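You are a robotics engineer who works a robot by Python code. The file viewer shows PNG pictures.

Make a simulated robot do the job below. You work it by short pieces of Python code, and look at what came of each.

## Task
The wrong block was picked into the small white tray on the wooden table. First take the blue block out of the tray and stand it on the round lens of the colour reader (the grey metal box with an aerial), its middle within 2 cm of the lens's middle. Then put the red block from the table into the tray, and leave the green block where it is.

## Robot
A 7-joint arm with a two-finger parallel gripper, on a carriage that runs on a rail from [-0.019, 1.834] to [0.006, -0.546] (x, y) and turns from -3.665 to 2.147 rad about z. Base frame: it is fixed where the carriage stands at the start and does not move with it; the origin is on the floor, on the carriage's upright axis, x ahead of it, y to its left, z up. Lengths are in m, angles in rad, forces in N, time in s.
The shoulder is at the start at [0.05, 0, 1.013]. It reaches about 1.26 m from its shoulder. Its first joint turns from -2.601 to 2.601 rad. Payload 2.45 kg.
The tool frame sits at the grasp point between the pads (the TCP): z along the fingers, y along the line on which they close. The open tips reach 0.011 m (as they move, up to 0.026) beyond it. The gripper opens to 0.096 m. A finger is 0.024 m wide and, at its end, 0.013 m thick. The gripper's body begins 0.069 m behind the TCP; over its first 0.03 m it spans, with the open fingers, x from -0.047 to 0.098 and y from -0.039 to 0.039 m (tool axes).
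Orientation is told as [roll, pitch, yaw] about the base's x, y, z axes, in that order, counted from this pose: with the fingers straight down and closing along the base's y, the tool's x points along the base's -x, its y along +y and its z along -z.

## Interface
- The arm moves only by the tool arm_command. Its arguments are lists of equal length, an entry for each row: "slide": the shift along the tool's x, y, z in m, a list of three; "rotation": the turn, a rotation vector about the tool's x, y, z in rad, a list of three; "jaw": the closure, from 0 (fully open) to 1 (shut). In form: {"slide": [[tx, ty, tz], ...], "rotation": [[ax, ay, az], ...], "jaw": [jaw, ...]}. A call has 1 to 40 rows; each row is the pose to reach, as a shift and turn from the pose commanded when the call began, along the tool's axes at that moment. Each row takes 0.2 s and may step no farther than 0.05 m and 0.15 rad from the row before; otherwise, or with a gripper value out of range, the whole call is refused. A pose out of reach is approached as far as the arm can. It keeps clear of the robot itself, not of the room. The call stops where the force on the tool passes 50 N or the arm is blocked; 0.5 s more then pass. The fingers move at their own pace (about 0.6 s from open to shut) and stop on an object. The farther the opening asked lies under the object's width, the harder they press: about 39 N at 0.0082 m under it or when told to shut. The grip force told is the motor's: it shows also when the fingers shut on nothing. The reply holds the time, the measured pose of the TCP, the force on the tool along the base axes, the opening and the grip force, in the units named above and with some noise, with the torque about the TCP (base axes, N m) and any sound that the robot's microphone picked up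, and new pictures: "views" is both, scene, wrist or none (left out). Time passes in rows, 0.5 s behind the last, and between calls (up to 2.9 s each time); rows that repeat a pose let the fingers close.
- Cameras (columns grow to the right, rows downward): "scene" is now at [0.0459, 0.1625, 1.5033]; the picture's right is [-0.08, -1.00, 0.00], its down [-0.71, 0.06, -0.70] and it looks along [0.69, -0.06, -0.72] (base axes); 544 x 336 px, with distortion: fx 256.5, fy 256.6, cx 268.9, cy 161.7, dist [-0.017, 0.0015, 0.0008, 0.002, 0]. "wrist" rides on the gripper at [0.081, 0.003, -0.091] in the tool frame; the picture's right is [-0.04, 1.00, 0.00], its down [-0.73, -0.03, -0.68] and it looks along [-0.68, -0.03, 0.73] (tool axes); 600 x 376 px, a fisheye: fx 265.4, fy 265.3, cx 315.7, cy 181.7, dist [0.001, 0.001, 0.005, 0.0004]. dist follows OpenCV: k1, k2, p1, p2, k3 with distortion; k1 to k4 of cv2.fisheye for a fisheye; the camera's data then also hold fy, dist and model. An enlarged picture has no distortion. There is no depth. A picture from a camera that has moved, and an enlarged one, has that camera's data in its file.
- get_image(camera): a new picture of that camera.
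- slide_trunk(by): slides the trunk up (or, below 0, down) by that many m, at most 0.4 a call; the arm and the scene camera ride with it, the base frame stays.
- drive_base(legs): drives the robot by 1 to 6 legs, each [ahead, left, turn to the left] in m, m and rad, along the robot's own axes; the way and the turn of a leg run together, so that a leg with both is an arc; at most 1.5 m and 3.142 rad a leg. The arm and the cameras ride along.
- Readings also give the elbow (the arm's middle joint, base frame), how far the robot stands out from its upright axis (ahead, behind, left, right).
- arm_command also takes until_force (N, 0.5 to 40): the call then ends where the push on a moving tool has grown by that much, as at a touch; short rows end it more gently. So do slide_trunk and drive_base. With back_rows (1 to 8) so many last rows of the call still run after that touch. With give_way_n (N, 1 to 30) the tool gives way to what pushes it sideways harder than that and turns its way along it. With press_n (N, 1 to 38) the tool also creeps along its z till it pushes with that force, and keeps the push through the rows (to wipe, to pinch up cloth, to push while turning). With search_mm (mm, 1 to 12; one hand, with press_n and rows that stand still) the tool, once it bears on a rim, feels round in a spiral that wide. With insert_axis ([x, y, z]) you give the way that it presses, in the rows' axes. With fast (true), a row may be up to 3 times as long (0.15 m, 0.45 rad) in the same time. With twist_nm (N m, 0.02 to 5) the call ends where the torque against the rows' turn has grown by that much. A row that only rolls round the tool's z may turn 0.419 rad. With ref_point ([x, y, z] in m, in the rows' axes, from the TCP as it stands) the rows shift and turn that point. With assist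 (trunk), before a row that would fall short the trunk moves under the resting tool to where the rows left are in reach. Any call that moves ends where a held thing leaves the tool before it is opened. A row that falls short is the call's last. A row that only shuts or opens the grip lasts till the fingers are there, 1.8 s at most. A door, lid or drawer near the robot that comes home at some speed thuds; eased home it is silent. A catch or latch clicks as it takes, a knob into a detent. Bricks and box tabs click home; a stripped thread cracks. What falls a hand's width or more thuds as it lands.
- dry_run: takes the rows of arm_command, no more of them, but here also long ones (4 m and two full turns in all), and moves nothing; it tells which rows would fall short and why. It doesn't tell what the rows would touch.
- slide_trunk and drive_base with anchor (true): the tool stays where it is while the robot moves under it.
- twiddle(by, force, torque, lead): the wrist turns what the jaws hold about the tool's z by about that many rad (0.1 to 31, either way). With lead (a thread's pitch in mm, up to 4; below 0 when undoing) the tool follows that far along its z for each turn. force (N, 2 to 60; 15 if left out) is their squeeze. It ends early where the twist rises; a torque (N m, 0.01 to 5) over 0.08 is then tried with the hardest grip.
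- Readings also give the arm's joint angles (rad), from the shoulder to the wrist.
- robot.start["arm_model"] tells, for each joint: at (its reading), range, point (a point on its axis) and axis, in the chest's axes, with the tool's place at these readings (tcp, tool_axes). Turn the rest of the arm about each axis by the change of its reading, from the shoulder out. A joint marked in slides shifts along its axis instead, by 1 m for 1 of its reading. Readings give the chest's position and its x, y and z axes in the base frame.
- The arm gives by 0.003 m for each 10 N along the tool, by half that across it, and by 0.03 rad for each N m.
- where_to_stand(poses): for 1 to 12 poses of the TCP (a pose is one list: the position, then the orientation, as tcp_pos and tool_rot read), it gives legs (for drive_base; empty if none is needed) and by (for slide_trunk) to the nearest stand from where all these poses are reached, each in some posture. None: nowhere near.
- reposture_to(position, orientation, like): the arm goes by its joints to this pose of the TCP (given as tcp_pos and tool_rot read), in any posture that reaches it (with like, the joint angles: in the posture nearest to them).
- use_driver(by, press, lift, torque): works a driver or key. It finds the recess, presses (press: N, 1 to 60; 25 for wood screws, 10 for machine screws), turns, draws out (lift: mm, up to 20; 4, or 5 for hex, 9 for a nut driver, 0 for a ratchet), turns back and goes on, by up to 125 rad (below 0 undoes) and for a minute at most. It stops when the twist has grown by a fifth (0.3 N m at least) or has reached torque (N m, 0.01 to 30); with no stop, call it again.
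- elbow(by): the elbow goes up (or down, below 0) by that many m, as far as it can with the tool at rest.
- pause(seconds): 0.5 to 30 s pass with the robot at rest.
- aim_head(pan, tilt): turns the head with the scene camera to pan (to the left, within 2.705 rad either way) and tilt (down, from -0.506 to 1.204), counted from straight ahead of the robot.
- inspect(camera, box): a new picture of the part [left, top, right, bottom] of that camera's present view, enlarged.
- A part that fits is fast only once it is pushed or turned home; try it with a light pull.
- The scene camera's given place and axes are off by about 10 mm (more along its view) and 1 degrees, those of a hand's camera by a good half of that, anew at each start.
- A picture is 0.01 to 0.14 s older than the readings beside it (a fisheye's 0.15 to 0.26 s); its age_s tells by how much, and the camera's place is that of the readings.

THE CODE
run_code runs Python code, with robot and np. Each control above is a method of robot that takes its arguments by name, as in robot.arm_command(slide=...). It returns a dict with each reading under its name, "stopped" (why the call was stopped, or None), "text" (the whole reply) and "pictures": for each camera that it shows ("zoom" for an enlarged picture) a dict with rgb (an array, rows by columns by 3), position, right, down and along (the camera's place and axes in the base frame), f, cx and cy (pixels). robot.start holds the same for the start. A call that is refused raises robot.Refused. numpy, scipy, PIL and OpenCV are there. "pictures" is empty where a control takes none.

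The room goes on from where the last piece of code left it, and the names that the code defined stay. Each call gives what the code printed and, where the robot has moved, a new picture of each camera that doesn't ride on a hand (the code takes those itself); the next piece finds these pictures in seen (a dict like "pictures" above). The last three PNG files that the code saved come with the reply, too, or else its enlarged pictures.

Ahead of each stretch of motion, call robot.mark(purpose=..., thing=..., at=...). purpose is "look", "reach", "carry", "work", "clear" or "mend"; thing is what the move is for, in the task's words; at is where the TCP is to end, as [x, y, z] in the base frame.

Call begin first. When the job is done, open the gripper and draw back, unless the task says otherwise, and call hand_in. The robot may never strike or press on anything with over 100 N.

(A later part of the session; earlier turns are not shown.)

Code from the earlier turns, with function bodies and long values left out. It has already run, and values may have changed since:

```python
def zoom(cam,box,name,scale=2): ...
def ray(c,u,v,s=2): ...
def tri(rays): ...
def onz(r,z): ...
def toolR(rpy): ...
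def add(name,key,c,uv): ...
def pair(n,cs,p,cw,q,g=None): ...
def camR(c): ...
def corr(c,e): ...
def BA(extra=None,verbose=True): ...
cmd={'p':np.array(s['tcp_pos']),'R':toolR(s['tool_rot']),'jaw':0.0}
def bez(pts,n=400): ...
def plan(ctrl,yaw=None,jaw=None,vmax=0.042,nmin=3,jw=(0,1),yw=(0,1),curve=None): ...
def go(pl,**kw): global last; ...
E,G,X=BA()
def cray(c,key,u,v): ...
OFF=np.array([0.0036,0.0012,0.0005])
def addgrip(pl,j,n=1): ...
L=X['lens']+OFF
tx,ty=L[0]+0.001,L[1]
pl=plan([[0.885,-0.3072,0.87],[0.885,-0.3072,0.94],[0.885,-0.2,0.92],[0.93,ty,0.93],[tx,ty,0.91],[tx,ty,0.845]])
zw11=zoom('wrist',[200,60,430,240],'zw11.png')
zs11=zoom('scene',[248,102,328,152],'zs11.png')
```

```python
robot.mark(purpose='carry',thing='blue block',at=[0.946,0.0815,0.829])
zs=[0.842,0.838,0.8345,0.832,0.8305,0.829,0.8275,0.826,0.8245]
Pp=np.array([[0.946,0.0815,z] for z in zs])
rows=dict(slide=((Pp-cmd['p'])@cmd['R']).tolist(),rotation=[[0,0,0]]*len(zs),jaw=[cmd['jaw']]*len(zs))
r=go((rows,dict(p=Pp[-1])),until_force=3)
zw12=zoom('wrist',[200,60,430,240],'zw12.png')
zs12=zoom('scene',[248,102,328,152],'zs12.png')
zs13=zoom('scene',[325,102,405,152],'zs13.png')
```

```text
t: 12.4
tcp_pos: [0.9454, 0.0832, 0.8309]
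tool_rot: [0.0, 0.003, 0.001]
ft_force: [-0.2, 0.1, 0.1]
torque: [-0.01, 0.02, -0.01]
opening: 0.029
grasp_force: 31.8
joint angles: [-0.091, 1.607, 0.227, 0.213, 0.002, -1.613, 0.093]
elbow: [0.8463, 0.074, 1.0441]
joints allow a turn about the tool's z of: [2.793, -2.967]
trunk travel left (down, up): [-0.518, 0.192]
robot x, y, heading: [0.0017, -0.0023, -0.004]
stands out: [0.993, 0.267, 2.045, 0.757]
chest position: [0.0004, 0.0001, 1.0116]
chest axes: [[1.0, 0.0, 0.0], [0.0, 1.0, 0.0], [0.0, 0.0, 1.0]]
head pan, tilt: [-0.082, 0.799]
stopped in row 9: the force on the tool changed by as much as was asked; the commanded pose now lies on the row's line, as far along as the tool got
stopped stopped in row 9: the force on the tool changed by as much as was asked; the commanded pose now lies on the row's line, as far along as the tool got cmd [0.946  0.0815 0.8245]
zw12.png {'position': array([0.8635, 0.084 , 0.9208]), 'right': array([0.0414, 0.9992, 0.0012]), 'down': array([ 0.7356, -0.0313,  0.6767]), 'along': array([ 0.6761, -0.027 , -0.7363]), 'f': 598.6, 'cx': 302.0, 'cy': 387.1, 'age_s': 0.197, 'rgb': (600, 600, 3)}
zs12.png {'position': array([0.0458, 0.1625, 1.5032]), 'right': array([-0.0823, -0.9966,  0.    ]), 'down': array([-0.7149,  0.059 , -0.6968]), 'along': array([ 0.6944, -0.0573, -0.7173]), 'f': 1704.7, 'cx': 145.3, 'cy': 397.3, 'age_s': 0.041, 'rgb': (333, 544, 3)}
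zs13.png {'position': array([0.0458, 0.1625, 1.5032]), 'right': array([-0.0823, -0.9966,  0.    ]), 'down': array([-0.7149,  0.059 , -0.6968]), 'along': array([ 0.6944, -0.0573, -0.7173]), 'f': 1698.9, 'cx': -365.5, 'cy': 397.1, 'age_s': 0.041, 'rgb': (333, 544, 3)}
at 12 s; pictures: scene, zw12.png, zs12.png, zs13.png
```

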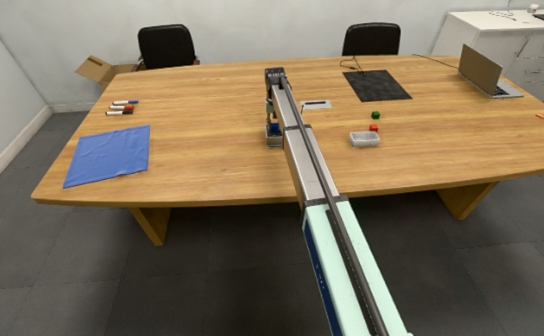

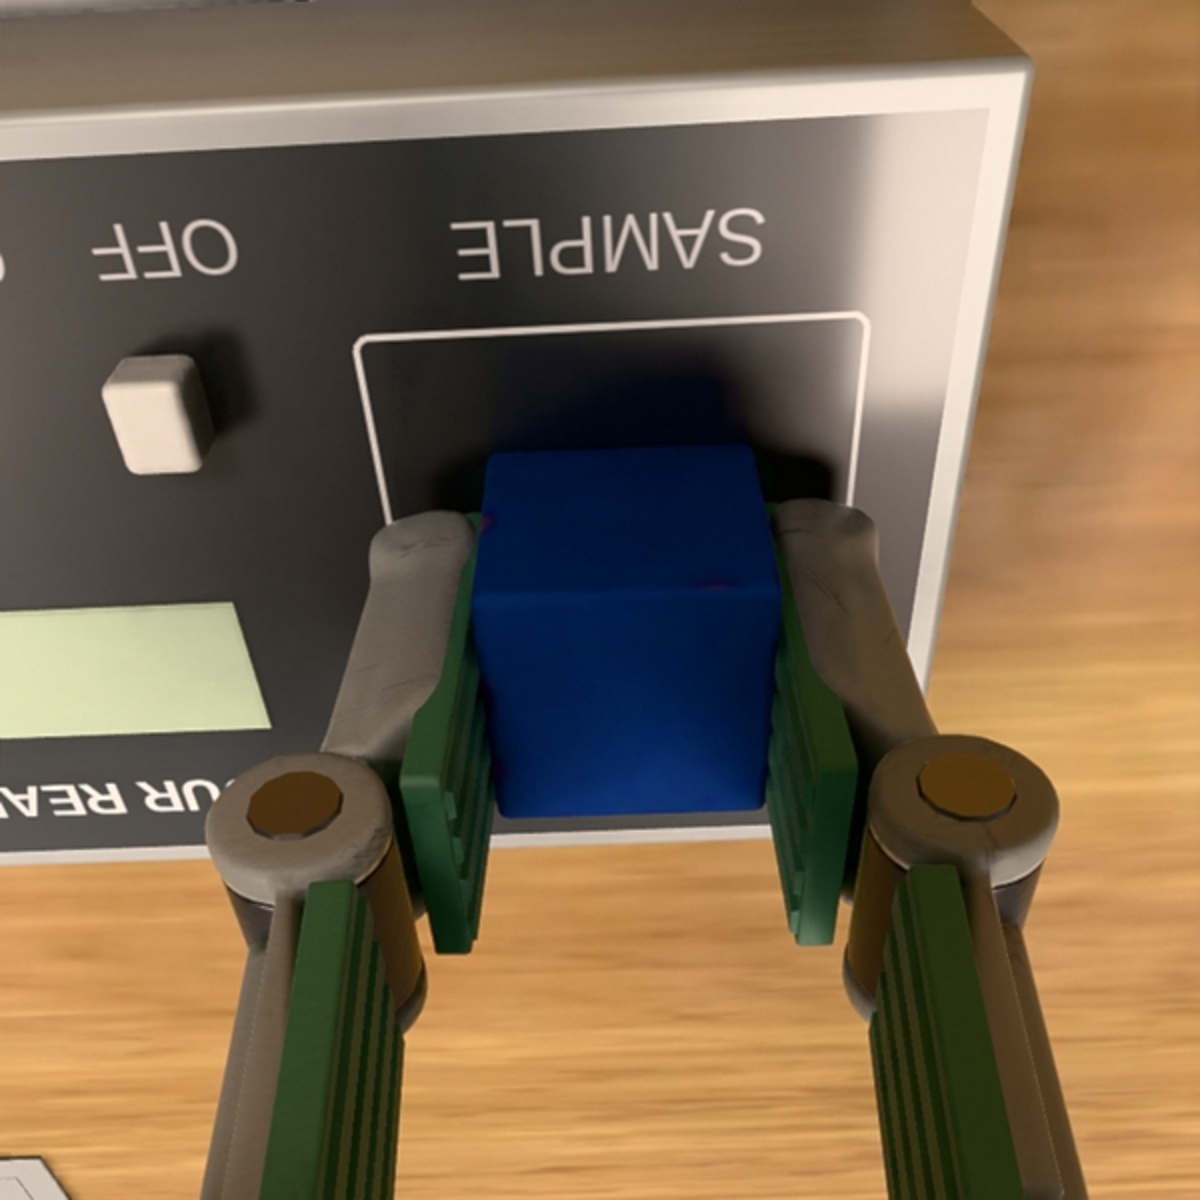

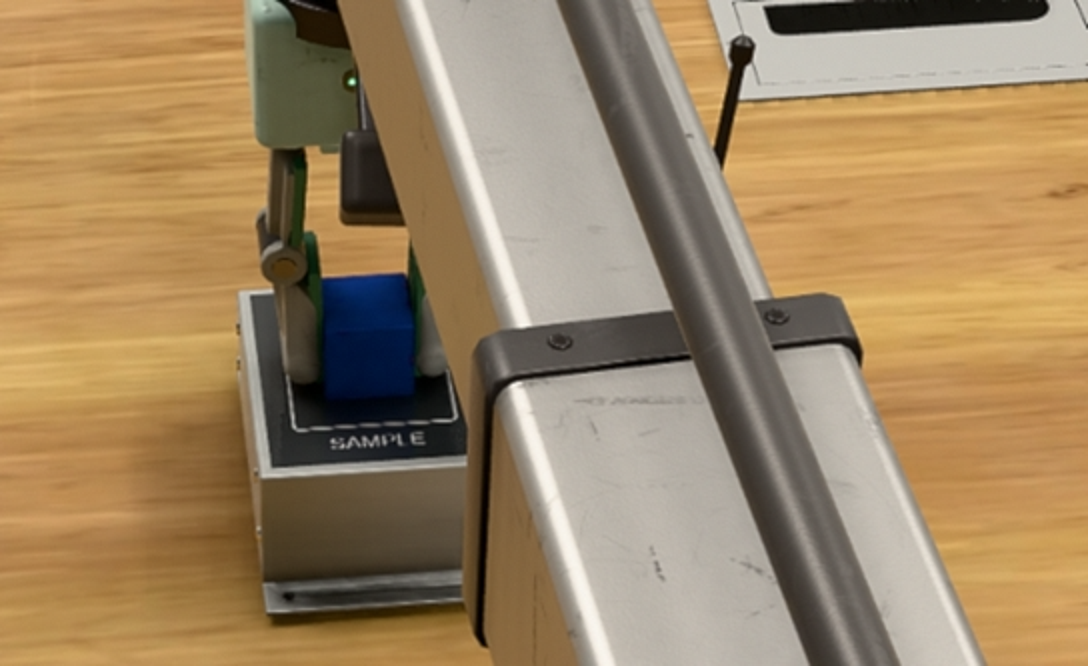

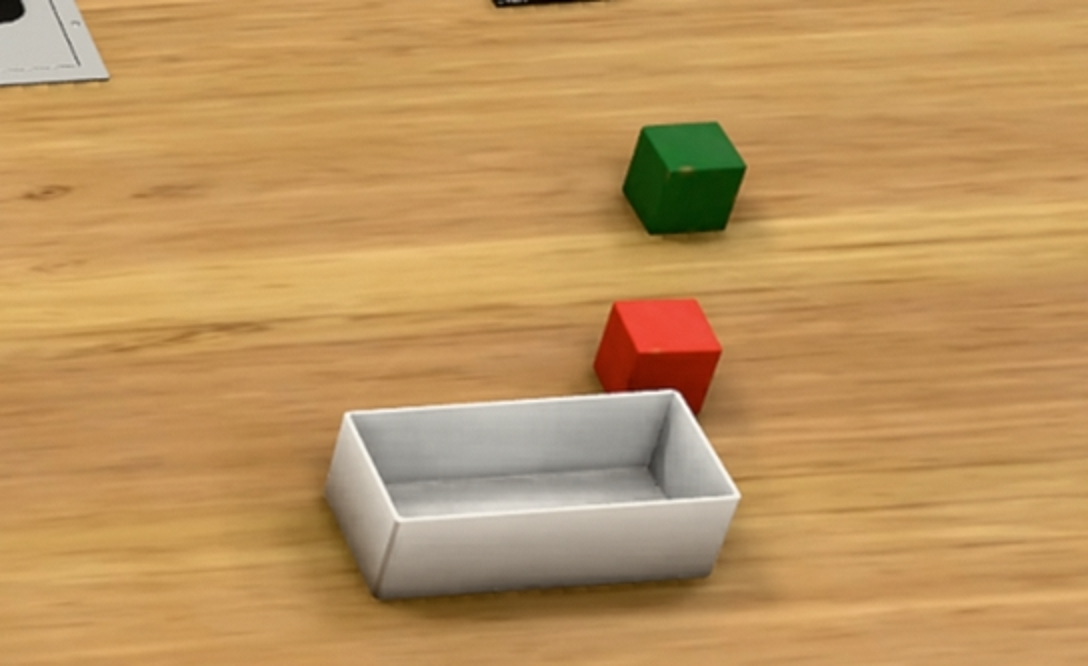

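```python
cmd['p']=np.array([0.946,0.082,0.830])
robot.mark(purpose='clear',thing='blue block',at=[0.946,0.082,0.830])
r=go((dict(slide=[[0,0,0]],rotation=[[0,0,0]],jaw=[0.5]),dict(jaw=0.5)))
assert r['opening']>0.042
Rc=np.mean([X[f'red{i}'] for i in range(4)],0)+OFF;print(Rc)
pl=plan([[0.946,0.082,0.91],[0.946,0.082,0.96],[0.91,0.0,0.94],[0.93,-0.25,0.92],[Rc[0],Rc[1],0.92],[Rc[0],Rc[1],0.83]],yaw=-0.06,jaw=0.40,jw=(0.3,0.8),yw=(0.2,0.9))
print(pl[2]);d=robot.dry_run(**pl[0]);print(d['text'])
robot.mark(purpose='reach',thing='red block',at=[Rc[0],Rc[1],0.779])
r=go(pl)
zw14=zoom('wrist',[200,40,430,220],'zw14.png')
zs14=zoom('scene',[248,102,328,152],'zs14.png')
zs15=zoom('scene',[325,102,405,152],'zs15.png')
```

```text
t: 13.0
tcp_pos: [0.9454, 0.0832, 0.8309]
tool_rot: [0.0, 0.003, 0.001]
ft_force: [-0.3, -0.7, 1.0]
mean force: [-0.35, 0.16, 0.13]
torque: [0.03, -0.03, 0.02]
opening: 0.0483
grasp_force: 0.0
joint angles: [-0.091, 1.607, 0.227, 0.213, 0.002, -1.613, 0.093]
elbow: [0.8463, 0.074, 1.0441]
joints allow a turn about the tool's z of: [2.793, -2.967]
trunk travel left (down, up): [-0.518, 0.192]
robot x, y, heading: [0.0017, -0.0023, -0.004]
stands out: [0.993, 0.267, 2.045, 0.757]
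chest position: [0.0004, 0.0001, 1.0116]
chest axes: [[1.0, 0.0, 0.0], [0.0, 1.0, 0.0], [0.0, 0.0, 1.0]]
head pan, tilt: [-0.082, 0.799]
stopped None cmd [0.946 0.082 0.83 ]
[ 0.955  -0.3776  0.7747]
[[ 0.946   0.082   0.8338]
 [ 0.946   0.0819  0.8446]
 [ 0.9458  0.0814  0.8616]
 [ 0.9449  0.0783  0.884 ]
 [ 0.9422  0.066   0.9081]
 [ 0.9382  0.0395  0.9239]
 [ 0.9349  0.0055  0.9306]
 [ 0.9329 -0.0318  0.9326]
 [ 0.932  -0.0711  0.9319]
 [ 0.9321 -0.1114  0.9296]
 [ 0.9332 -0.152   0.926 ]
 [ 0.9351 -0.1921  0.9215]
 [ 0.9377 -0.2309  0.9158]
 [ 0.9408 -0.2676  0.909 ]
 [ 0.9443 -0.3012  0.9006]
 [ 0.9479 -0.3307  0.89  ]
 [ 0.9512 -0.3542  0.8764]
 [ 0.9536 -0.3695  0.8601]
 [ 0.9547 -0.376   0.8444]
 [ 0.955  -0.3775  0.8338]
 [ 0.955  -0.3776  0.83  ]]
every row is in reach
t: 17.7
tcp_pos: [0.9535, -0.3783, 0.8289]
tool_rot: [0.002, 0.002, -0.056]
ft_force: [0.5, 0.3, 0.1]
torque: [-0.01, -0.01, -0.04]
opening: 0.0576
grasp_force: 0.1
joint angles: [0.396, 1.606, 0.267, 0.255, 0.003, -1.607, -0.34]
elbow: [0.8613, -0.3412, 1.0433]
joints allow a turn about the tool's z of: [3.316, -2.618]
trunk travel left (down, up): [-0.518, 0.192]
robot x, y, heading: [0.0017, -0.0023, -0.004]
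stands out: [1.003, 0.267, 2.045, 0.757]
chest position: [0.0004, 0.0001, 1.0116]
chest axes: [[1.0, 0.0, 0.0], [0.0, 1.0, 0.0], [0.0, 0.0, 1.0]]
head pan, tilt: [-0.082, 0.799]
stopped None cmd [ 0.955  -0.3776  0.83  ]
zw14.png {'position': array([ 0.8735, -0.3715,  0.9206]), 'right': array([0.0955, 0.9954, 0.0034]), 'down': array([ 0.7307, -0.0724,  0.6789]), 'along': array([ 0.6759, -0.0623, -0.7343]), 'f': 580.7, 'cx': 301.9, 'cy': 439.8, 'age_s': 0.217, 'rgb': (600, 600, 3)}
zs14.png {'position': array([0.0459, 0.1625, 1.5033]), 'right': array([-0.0823, -0.9966,  0.    ]), 'down': array([-0.7149,  0.059 , -0.6967]), 'along': array([ 0.6944, -0.0573, -0.7173]), 'f': 1704.7, 'cx': 145.3, 'cy': 397.3, 'age_s': 0.028, 'rgb': (333, 544, 3)}
zs15.png {'position': array([0.0459, 0.1625, 1.5033]), 'right': array([-0.0823, -0.9966,  0.    ]), 'down': array([-0.7149,  0.059 , -0.6967]), 'along': array([ 0.6944, -0.0573, -0.7173]), 'f': 1698.9, 'cx': -365.5, 'cy': 397.1, 'age_s': 0.028, 'rgb': (333, 544, 3)}
at 18 s; pictures: scene, zw14.png, zs14.png, zs15.png
```

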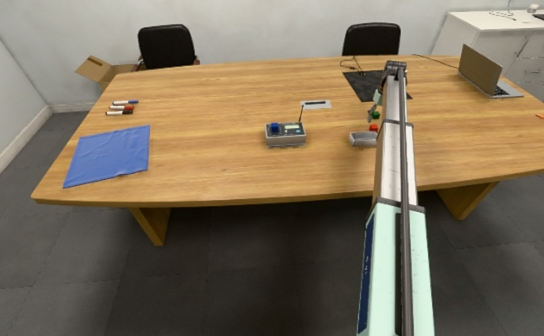

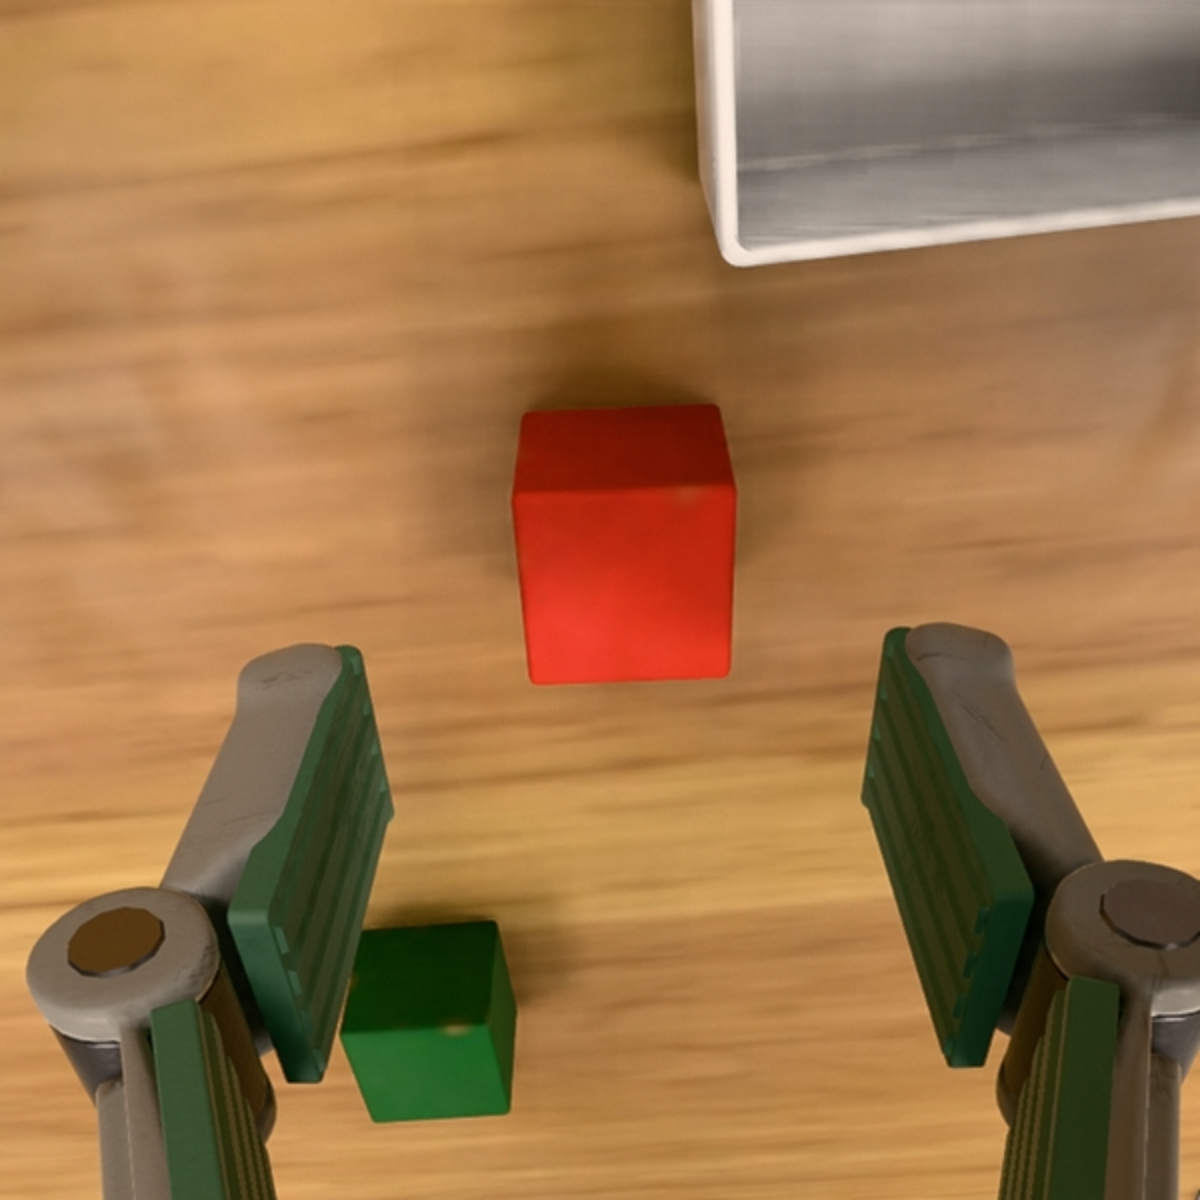

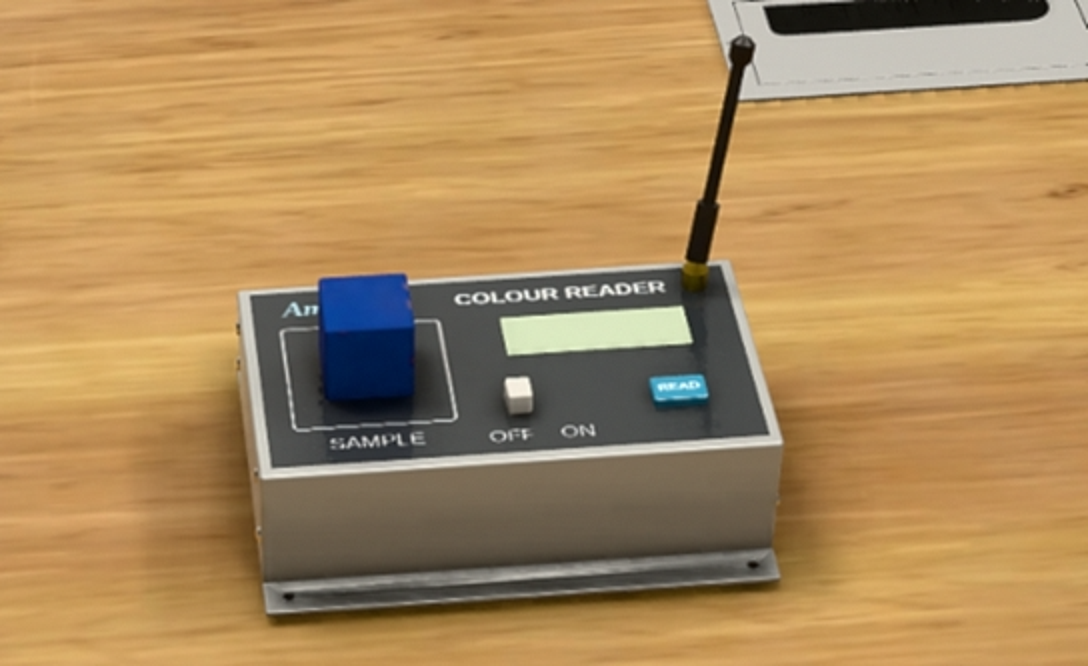

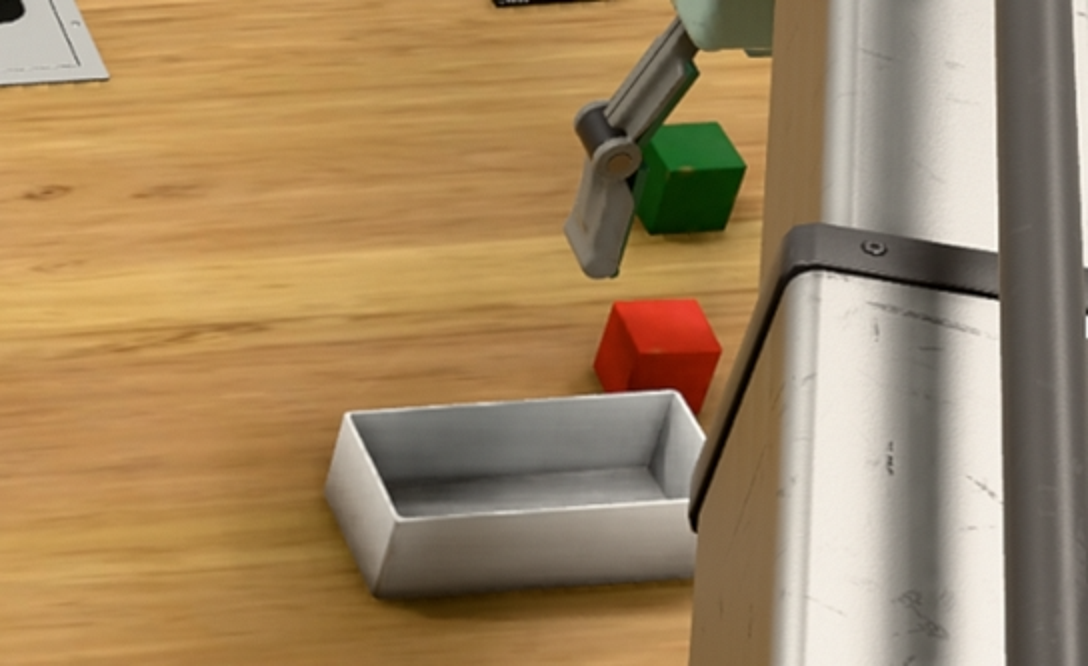

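```python
q=np.array([onz(cray(zw14,'w',*uv),G['red']) for uv in [(731,677),(530,685),(512,493),(737,484)]])+OFF
print(q,q.mean(0))
```

```text
[[ 0.9713 -0.3618  0.7747]
 [ 0.9697 -0.3915  0.7747]
 [ 0.9401 -0.3897  0.7747]
 [ 0.9418 -0.3604  0.7747]] [ 0.9557 -0.3759  0.7747]
at 18 s; pictures: none, as the robot has not moved
```

```python
g=[0.9562,-0.3762,0.7795]
robot.mark(purpose='reach',thing='red block',at=g)
r=go(addgrip(plan([[g[0],g[1],0.815],g],nmin=5),0.79))
assert 0.025<r['opening']<0.032 and r['grasp_force']>15 and not r['stopped']
T=[0.8845,-0.3068]
pl=plan([[g[0],g[1],0.85],[g[0],g[1],0.88],[T[0],T[1],0.88],[T[0],T[1],0.86],[T[0],T[1],0.822]],yaw=0.008,yw=(0.25,0.85),nmin=10)
print(pl[2])
robot.mark(purpose='carry',thing='red block',at=[T[0],T[1],0.782])
r=go(pl)
zw16=zoom('wrist',[200,40,430,220],'zw16.png')
zs16=zoom('scene',[325,102,405,152],'zs16.png')
```

```text
t: 19.8
tcp_pos: [0.9569, -0.3754, 0.7789]
tool_rot: [0.002, 0.002, -0.056]
ft_force: [-0.2, -0.1, -0.3]
torque: [-0.04, 0.01, 0.0]
opening: 0.0294
grasp_force: 31.2
joint angles: [0.393, 1.553, 0.267, 0.255, 0.003, -1.557, -0.337]
elbow: [0.8638, -0.3361, 0.9999]
joints allow a turn about the tool's z of: [3.316, -2.618]
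trunk travel left (down, up): [-0.518, 0.192]
robot x, y, heading: [0.0017, -0.0023, -0.004]
stands out: [1.006, 0.267, 2.045, 0.757]
chest position: [0.0004, 0.0001, 1.0116]
chest axes: [[1.0, 0.0, 0.0], [0.0, 1.0, 0.0], [0.0, 0.0, 1.0]]
head pan, tilt: [-0.082, 0.799]
stopped None cmd [ 0.9562 -0.3762  0.7795]
[[ 0.9562 -0.3762  0.7849]
 [ 0.956  -0.3761  0.7997]
 [ 0.9546 -0.3747  0.8213]
 [ 0.9479 -0.3682  0.8458]
 [ 0.9319 -0.3527  0.8632]
 [ 0.9117 -0.3331  0.8676]
 [ 0.8938 -0.3158  0.8599]
 [ 0.8855 -0.3078  0.8421]
 [ 0.8845 -0.3068  0.8274]
 [ 0.8845 -0.3068  0.822 ]]
t: 22.2
tcp_pos: [0.8832, -0.3071, 0.8221]
tool_rot: [0.003, -0.003, 0.013]
ft_force: [-0.8, 0.5, -0.6]
torque: [0.01, 0.03, 0.02]
opening: 0.0294
grasp_force: 31.2
joint angles: [0.354, 1.6, 0.22, 0.208, 0.002, -1.599, -0.365]
elbow: [0.7891, -0.2742, 1.0345]
joints allow a turn about the tool's z of: [3.316, -2.618]
trunk travel left (down, up): [-0.518, 0.192]
robot x, y, heading: [0.0017, -0.0023, -0.004]
stands out: [0.93, 0.267, 2.045, 0.757]
chest position: [0.0004, 0.0001, 1.0116]
chest axes: [[1.0, 0.0, 0.0], [0.0, 1.0, 0.0], [0.0, 0.0, 1.0]]
head pan, tilt: [-0.082, 0.799]
stopped None cmd [ 0.8845 -0.3068  0.822 ]
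zw16.png {'position': array([ 0.801 , -0.3064,  0.9124]), 'right': array([0.0284, 0.9996, 0.0007]), 'down': array([ 0.7329, -0.0213,  0.68  ]), 'along': array([ 0.6798, -0.0188, -0.7332]), 'f': 580.7, 'cx': 301.9, 'cy': 439.8, 'age_s': 0.215, 'rgb': (600, 600, 3)}
zs16.png {'position': array([0.0459, 0.1625, 1.5033]), 'right': array([-0.0823, -0.9966,  0.    ]), 'down': array([-0.7149,  0.059 , -0.6967]), 'along': array([ 0.6944, -0.0573, -0.7173]), 'f': 1698.9, 'cx': -365.5, 'cy': 397.1, 'age_s': 0.026, 'rgb': (333, 544, 3)}
at 22 s; pictures: scene, zw16.png, zs16.png
```

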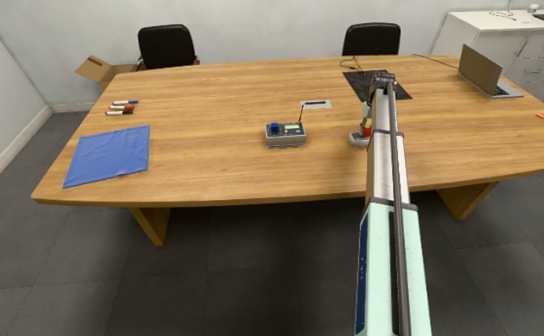

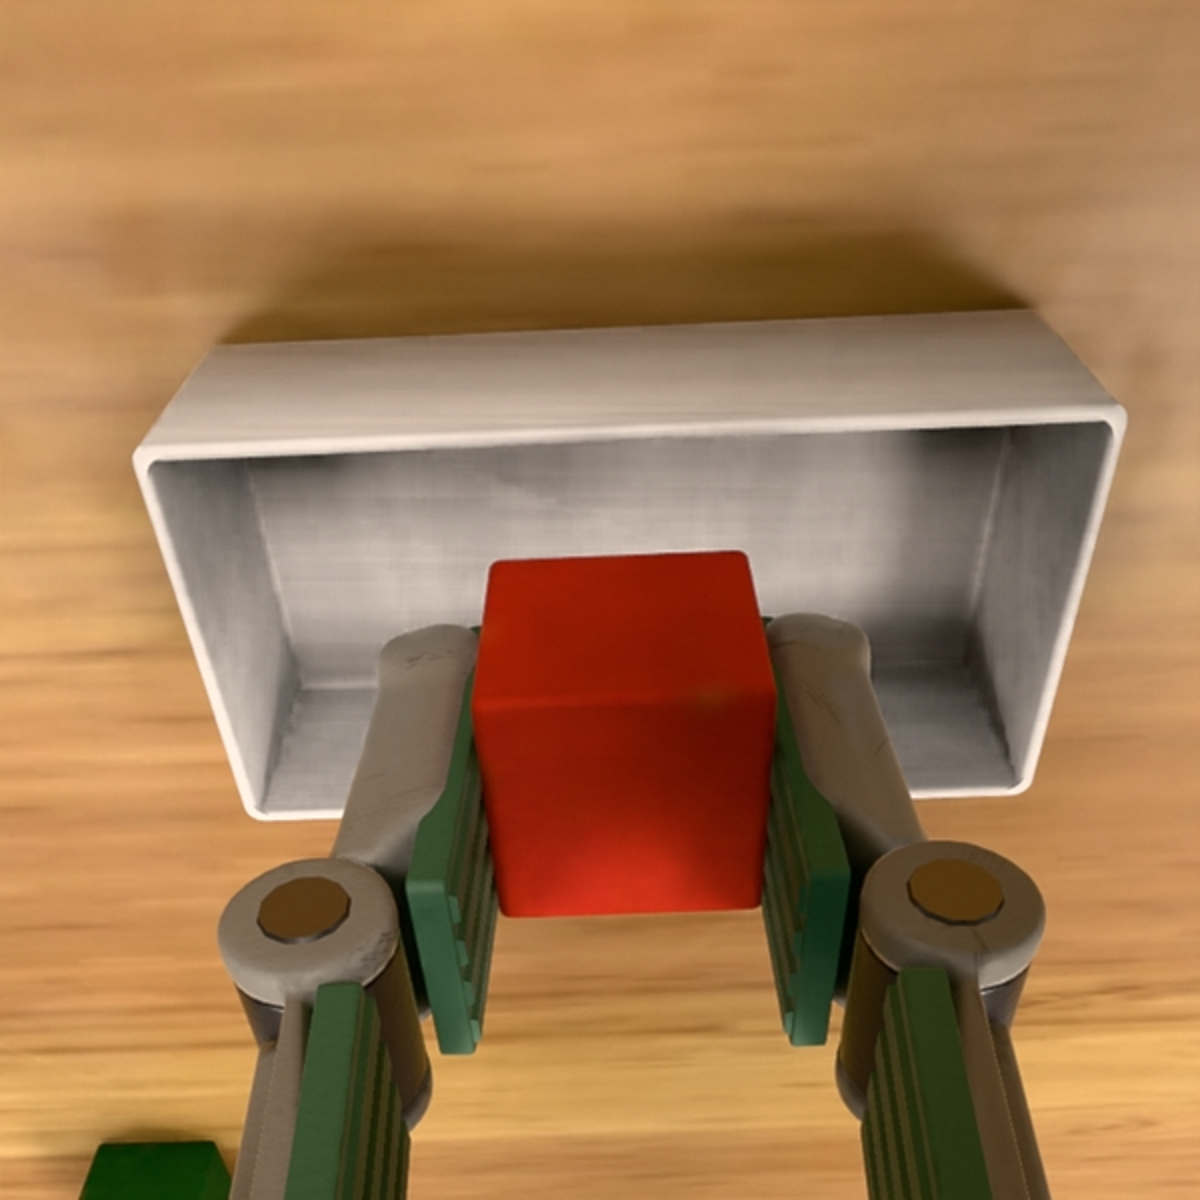

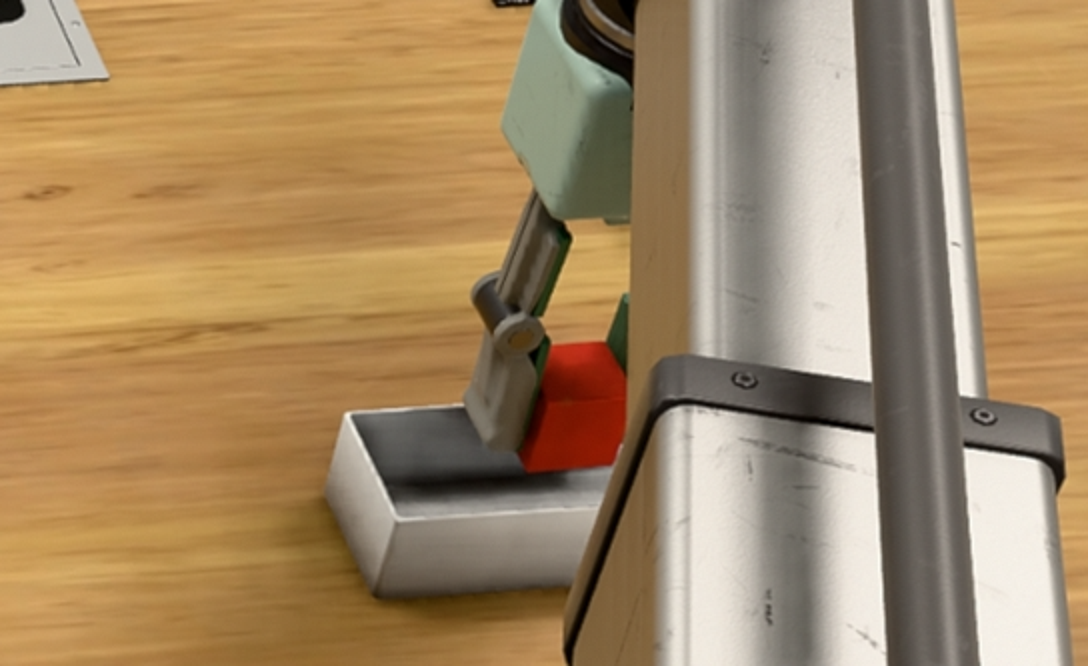

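```python
robot.mark(purpose='carry',thing='red block',at=[0.886,-0.3068,0.782])
zs=[0.818,0.813,0.808,0.803,0.798,0.793,0.789,0.786,0.784,0.7825,0.781,0.7795,0.778,0.7765,0.775]
Pp=np.array([[0.886,-0.3068,z] for z in zs])
rows=dict(slide=((Pp-cmd['p'])@cmd['R']).tolist(),rotation=[[0,0,0]]*len(zs),jaw=[cmd['jaw']]*len(zs))
r=go((rows,dict(p=Pp[-1])),until_force=3)
assert r['stopped'] and 0.778<r['tcp_pos'][2]<0.786
cmd['p']=np.array([0.886,-0.3068,r['tcp_pos'][2]])
end=[0.82,-0.3068,0.94]
robot.mark(purpose='clear',thing='red block',at=end)
cmd['jaw']=0.47
pl=plan([[0.886,-0.3068,0.87],[0.886,-0.3068,0.91],end],jaw=0.0,jw=(0.45,1.0),nmin=8)
pl[0]['slide'].insert(0,[0,0,0]);pl[0]['rotation'].insert(0,[0,0,0]);pl[0]['jaw'].insert(0,0.47)
print(pl[2],pl[0]['jaw'])
r=go(pl)
zw17=zoom('wrist',[220,90,410,240],'zw17.png')
zs17=zoom('scene',[325,102,405,152],'zs17.png')
zs18=zoom('scene',[248,102,328,152],'zs18.png')
```

```text
t: 25.4
tcp_pos: [0.8859, -0.3068, 0.7807]
tool_rot: [0.003, -0.003, 0.013]
ft_force: [0.3, -0.2, -0.3]
torque: [0.0, 0.01, 0.01]
opening: 0.0294
grasp_force: 31.5
joint angles: [0.353, 1.553, 0.222, 0.209, 0.002, -1.553, -0.365]
elbow: [0.7911, -0.2736, 0.9991]
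joints allow a turn about the tool's z of: [3.316, -2.618]
trunk travel left (down, up): [-0.518, 0.192]
robot x, y, heading: [0.0017, -0.0023, -0.004]
stands out: [0.933, 0.267, 2.045, 0.757]
chest position: [0.0004, 0.0001, 1.0116]
chest axes: [[1.0, 0.0, 0.0], [0.0, 1.0, 0.0], [0.0, 0.0, 1.0]]
head pan, tilt: [-0.082, 0.799]
stopped in row 13: the force on the tool changed by as much as was asked; the commanded pose now lies on the row's line, as far along as the tool got
stopped stopped in row 13: the force on the tool changed by as much as was asked; the commanded pose now lies on the row's line, as far along as the tool got cmd [ 0.886  -0.3068  0.775 ]
[[ 0.886  -0.3068  0.7887]
 [ 0.8859 -0.3068  0.8099]
 [ 0.8849 -0.3068  0.8398]
 [ 0.8803 -0.3068  0.8737]
 [ 0.8667 -0.3068  0.9049]
 [ 0.8454 -0.3068  0.9257]
 [ 0.8272 -0.3068  0.9365]
 [ 0.82   -0.3068  0.94  ]] [0.47, 0.47, 0.47, 0.47, 0.42727272727272725, 0.27038352272727273, 0.1335227272727273, 0.03671875000000002, 0.0]
t: 28.0
tcp_pos: [0.8195, -0.3066, 0.9403]
tool_rot: [0.001, -0.003, 0.012]
ft_force: [-0.9, -0.3, 0.6]
torque: [0.0, 0.04, 0.02]
opening: 0.096
grasp_force: 0.1
joint angles: [0.379, 1.744, 0.195, 0.185, 0.002, -1.74, -0.391]
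elbow: [0.7292, -0.2686, 1.1392]
joints allow a turn about the tool's z of: [3.316, -2.618]
trunk travel left (down, up): [-0.518, 0.192]
robot x, y, heading: [0.0017, -0.0023, -0.004]
stands out: [0.868, 0.267, 2.045, 0.757]
chest position: [0.0003, 0.0001, 1.0116]
chest axes: [[1.0, 0.0, 0.0001], [0.0, 1.0, 0.0], [-0.0001, 0.0, 1.0]]
head pan, tilt: [-0.082, 0.799]
stopped None cmd [ 0.82   -0.3068  0.94  ]
zw17.png {'position': array([ 0.738 , -0.3063,  1.0316]), 'right': array([0.0265, 0.9996, 0.0014]), 'down': array([ 0.7316, -0.0204,  0.6814]), 'along': array([ 0.6813, -0.017 , -0.7319]), 'f': 768.2, 'cx': 302.3, 'cy': 355.0, 'age_s': 0.205, 'rgb': (600, 600, 3)}
zs17.png {'position': array([0.0458, 0.1626, 1.5033]), 'right': array([-0.0822, -0.9966,  0.    ]), 'down': array([-0.7148,  0.059 , -0.6968]), 'along': array([ 0.6944, -0.0573, -0.7173]), 'f': 1698.9, 'cx': -365.5, 'cy': 397.1, 'age_s': 0.05, 'rgb': (333, 544, 3)}
zs18.png {'position': array([0.0458, 0.1626, 1.5033]), 'right': array([-0.0822, -0.9966,  0.    ]), 'down': array([-0.7148,  0.059 , -0.6968]), 'along': array([ 0.6944, -0.0573, -0.7173]), 'f': 1704.7, 'cx': 145.3, 'cy': 397.3, 'age_s': 0.05, 'rgb': (333, 544, 3)}
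at 28 s; pictures: scene, zw17.png, zs17.png, zs18.png
```

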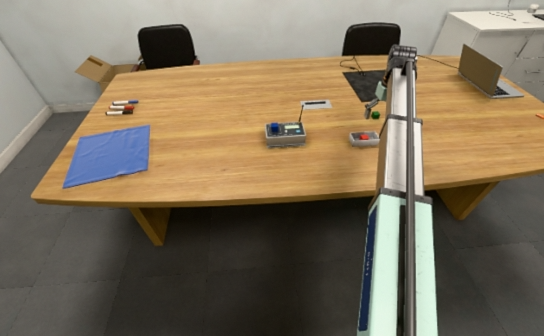

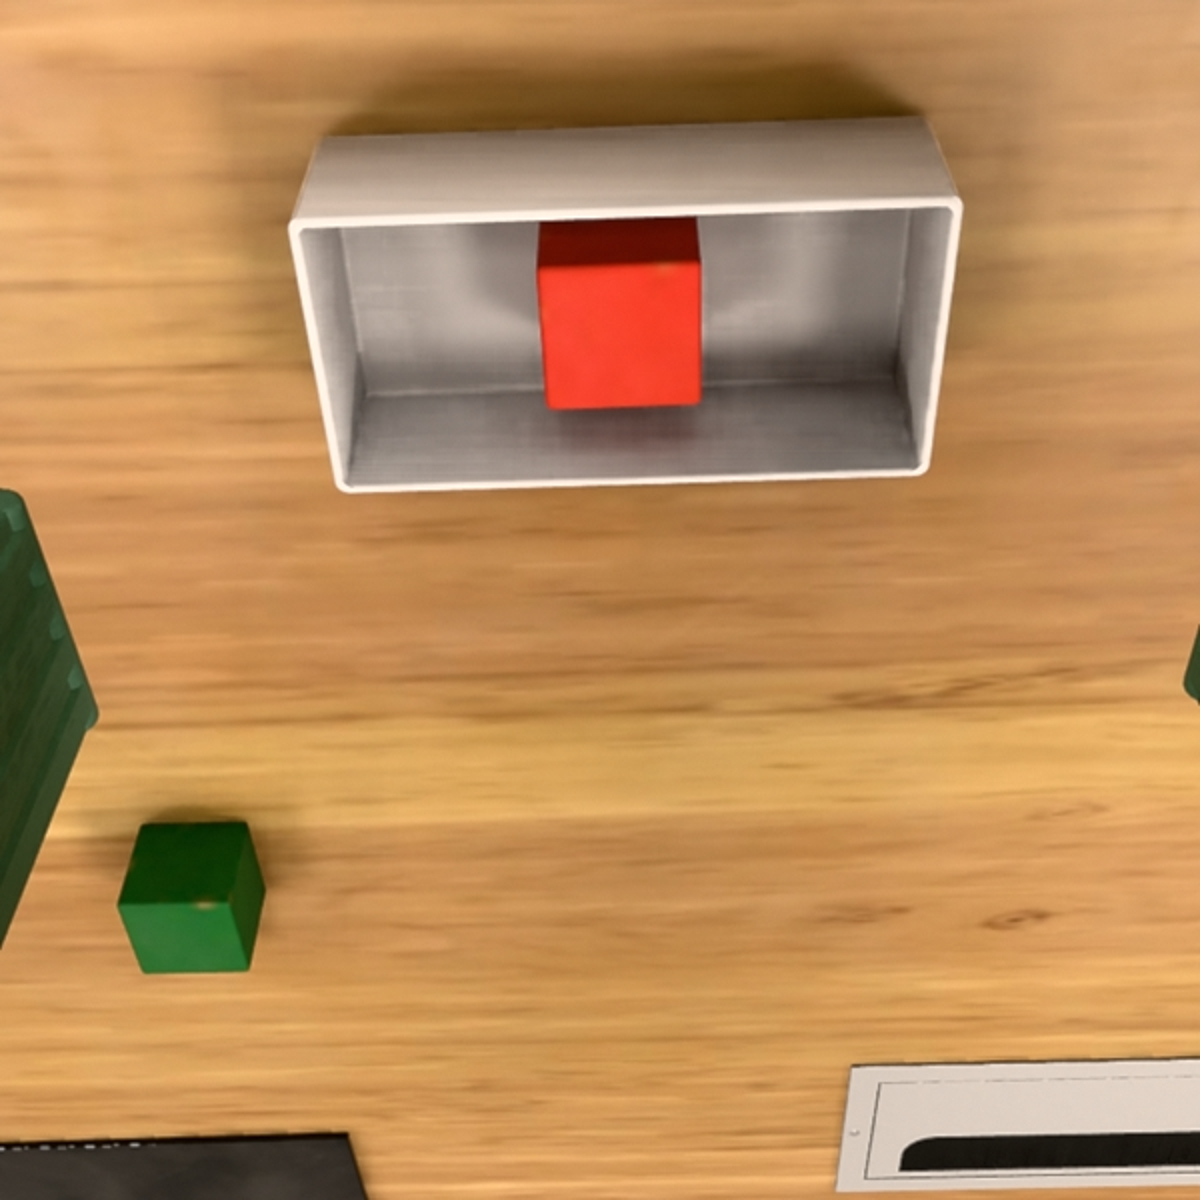

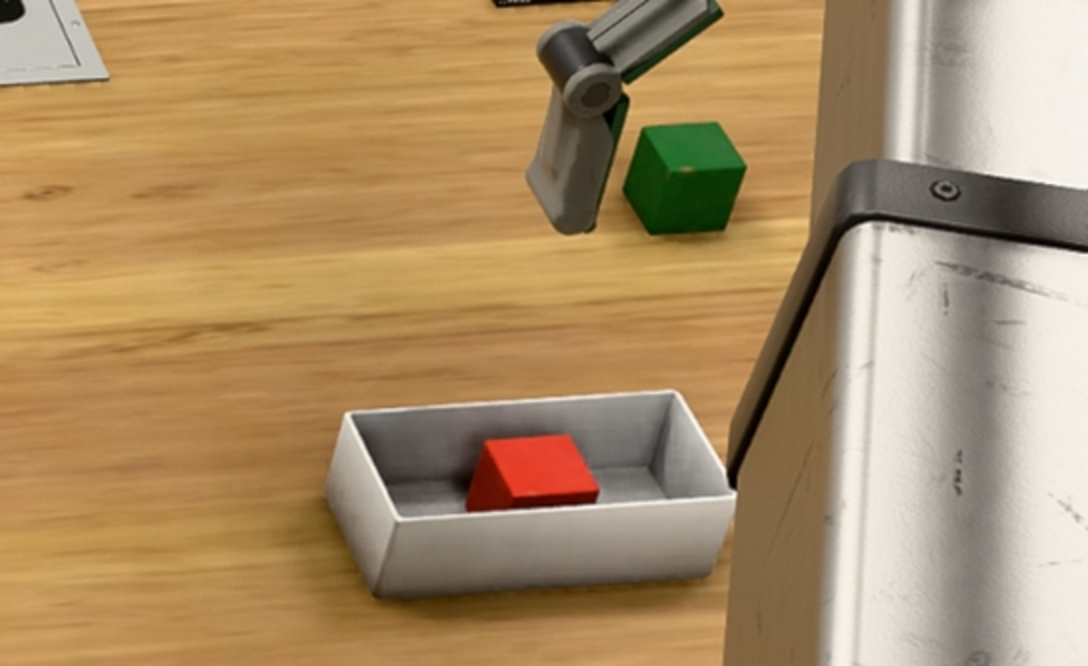

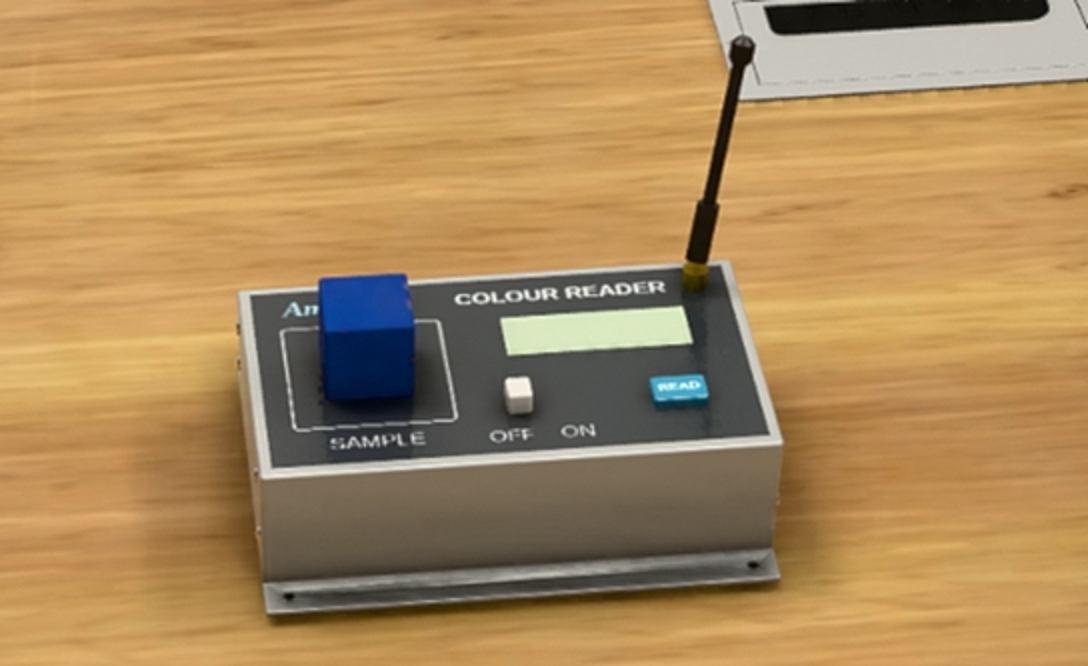

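```python
q=np.array([onz(cray(zs18,'s',*uv),G['R']+0.029) for uv in [(319,278),(407,273),(414,327),(324,333)]])
print(q.mean(0),X['lens'],np.linalg.norm(q.mean(0)[:2]-X['lens'][:2]))
```

```text
[0.9414 0.082  0.8252] [0.9422 0.0811 0.7962] 0.0012716626456097753
at 28 s; pictures: none, as the robot has not moved
```

Request:
hand_in()

```text
Handed in.
```

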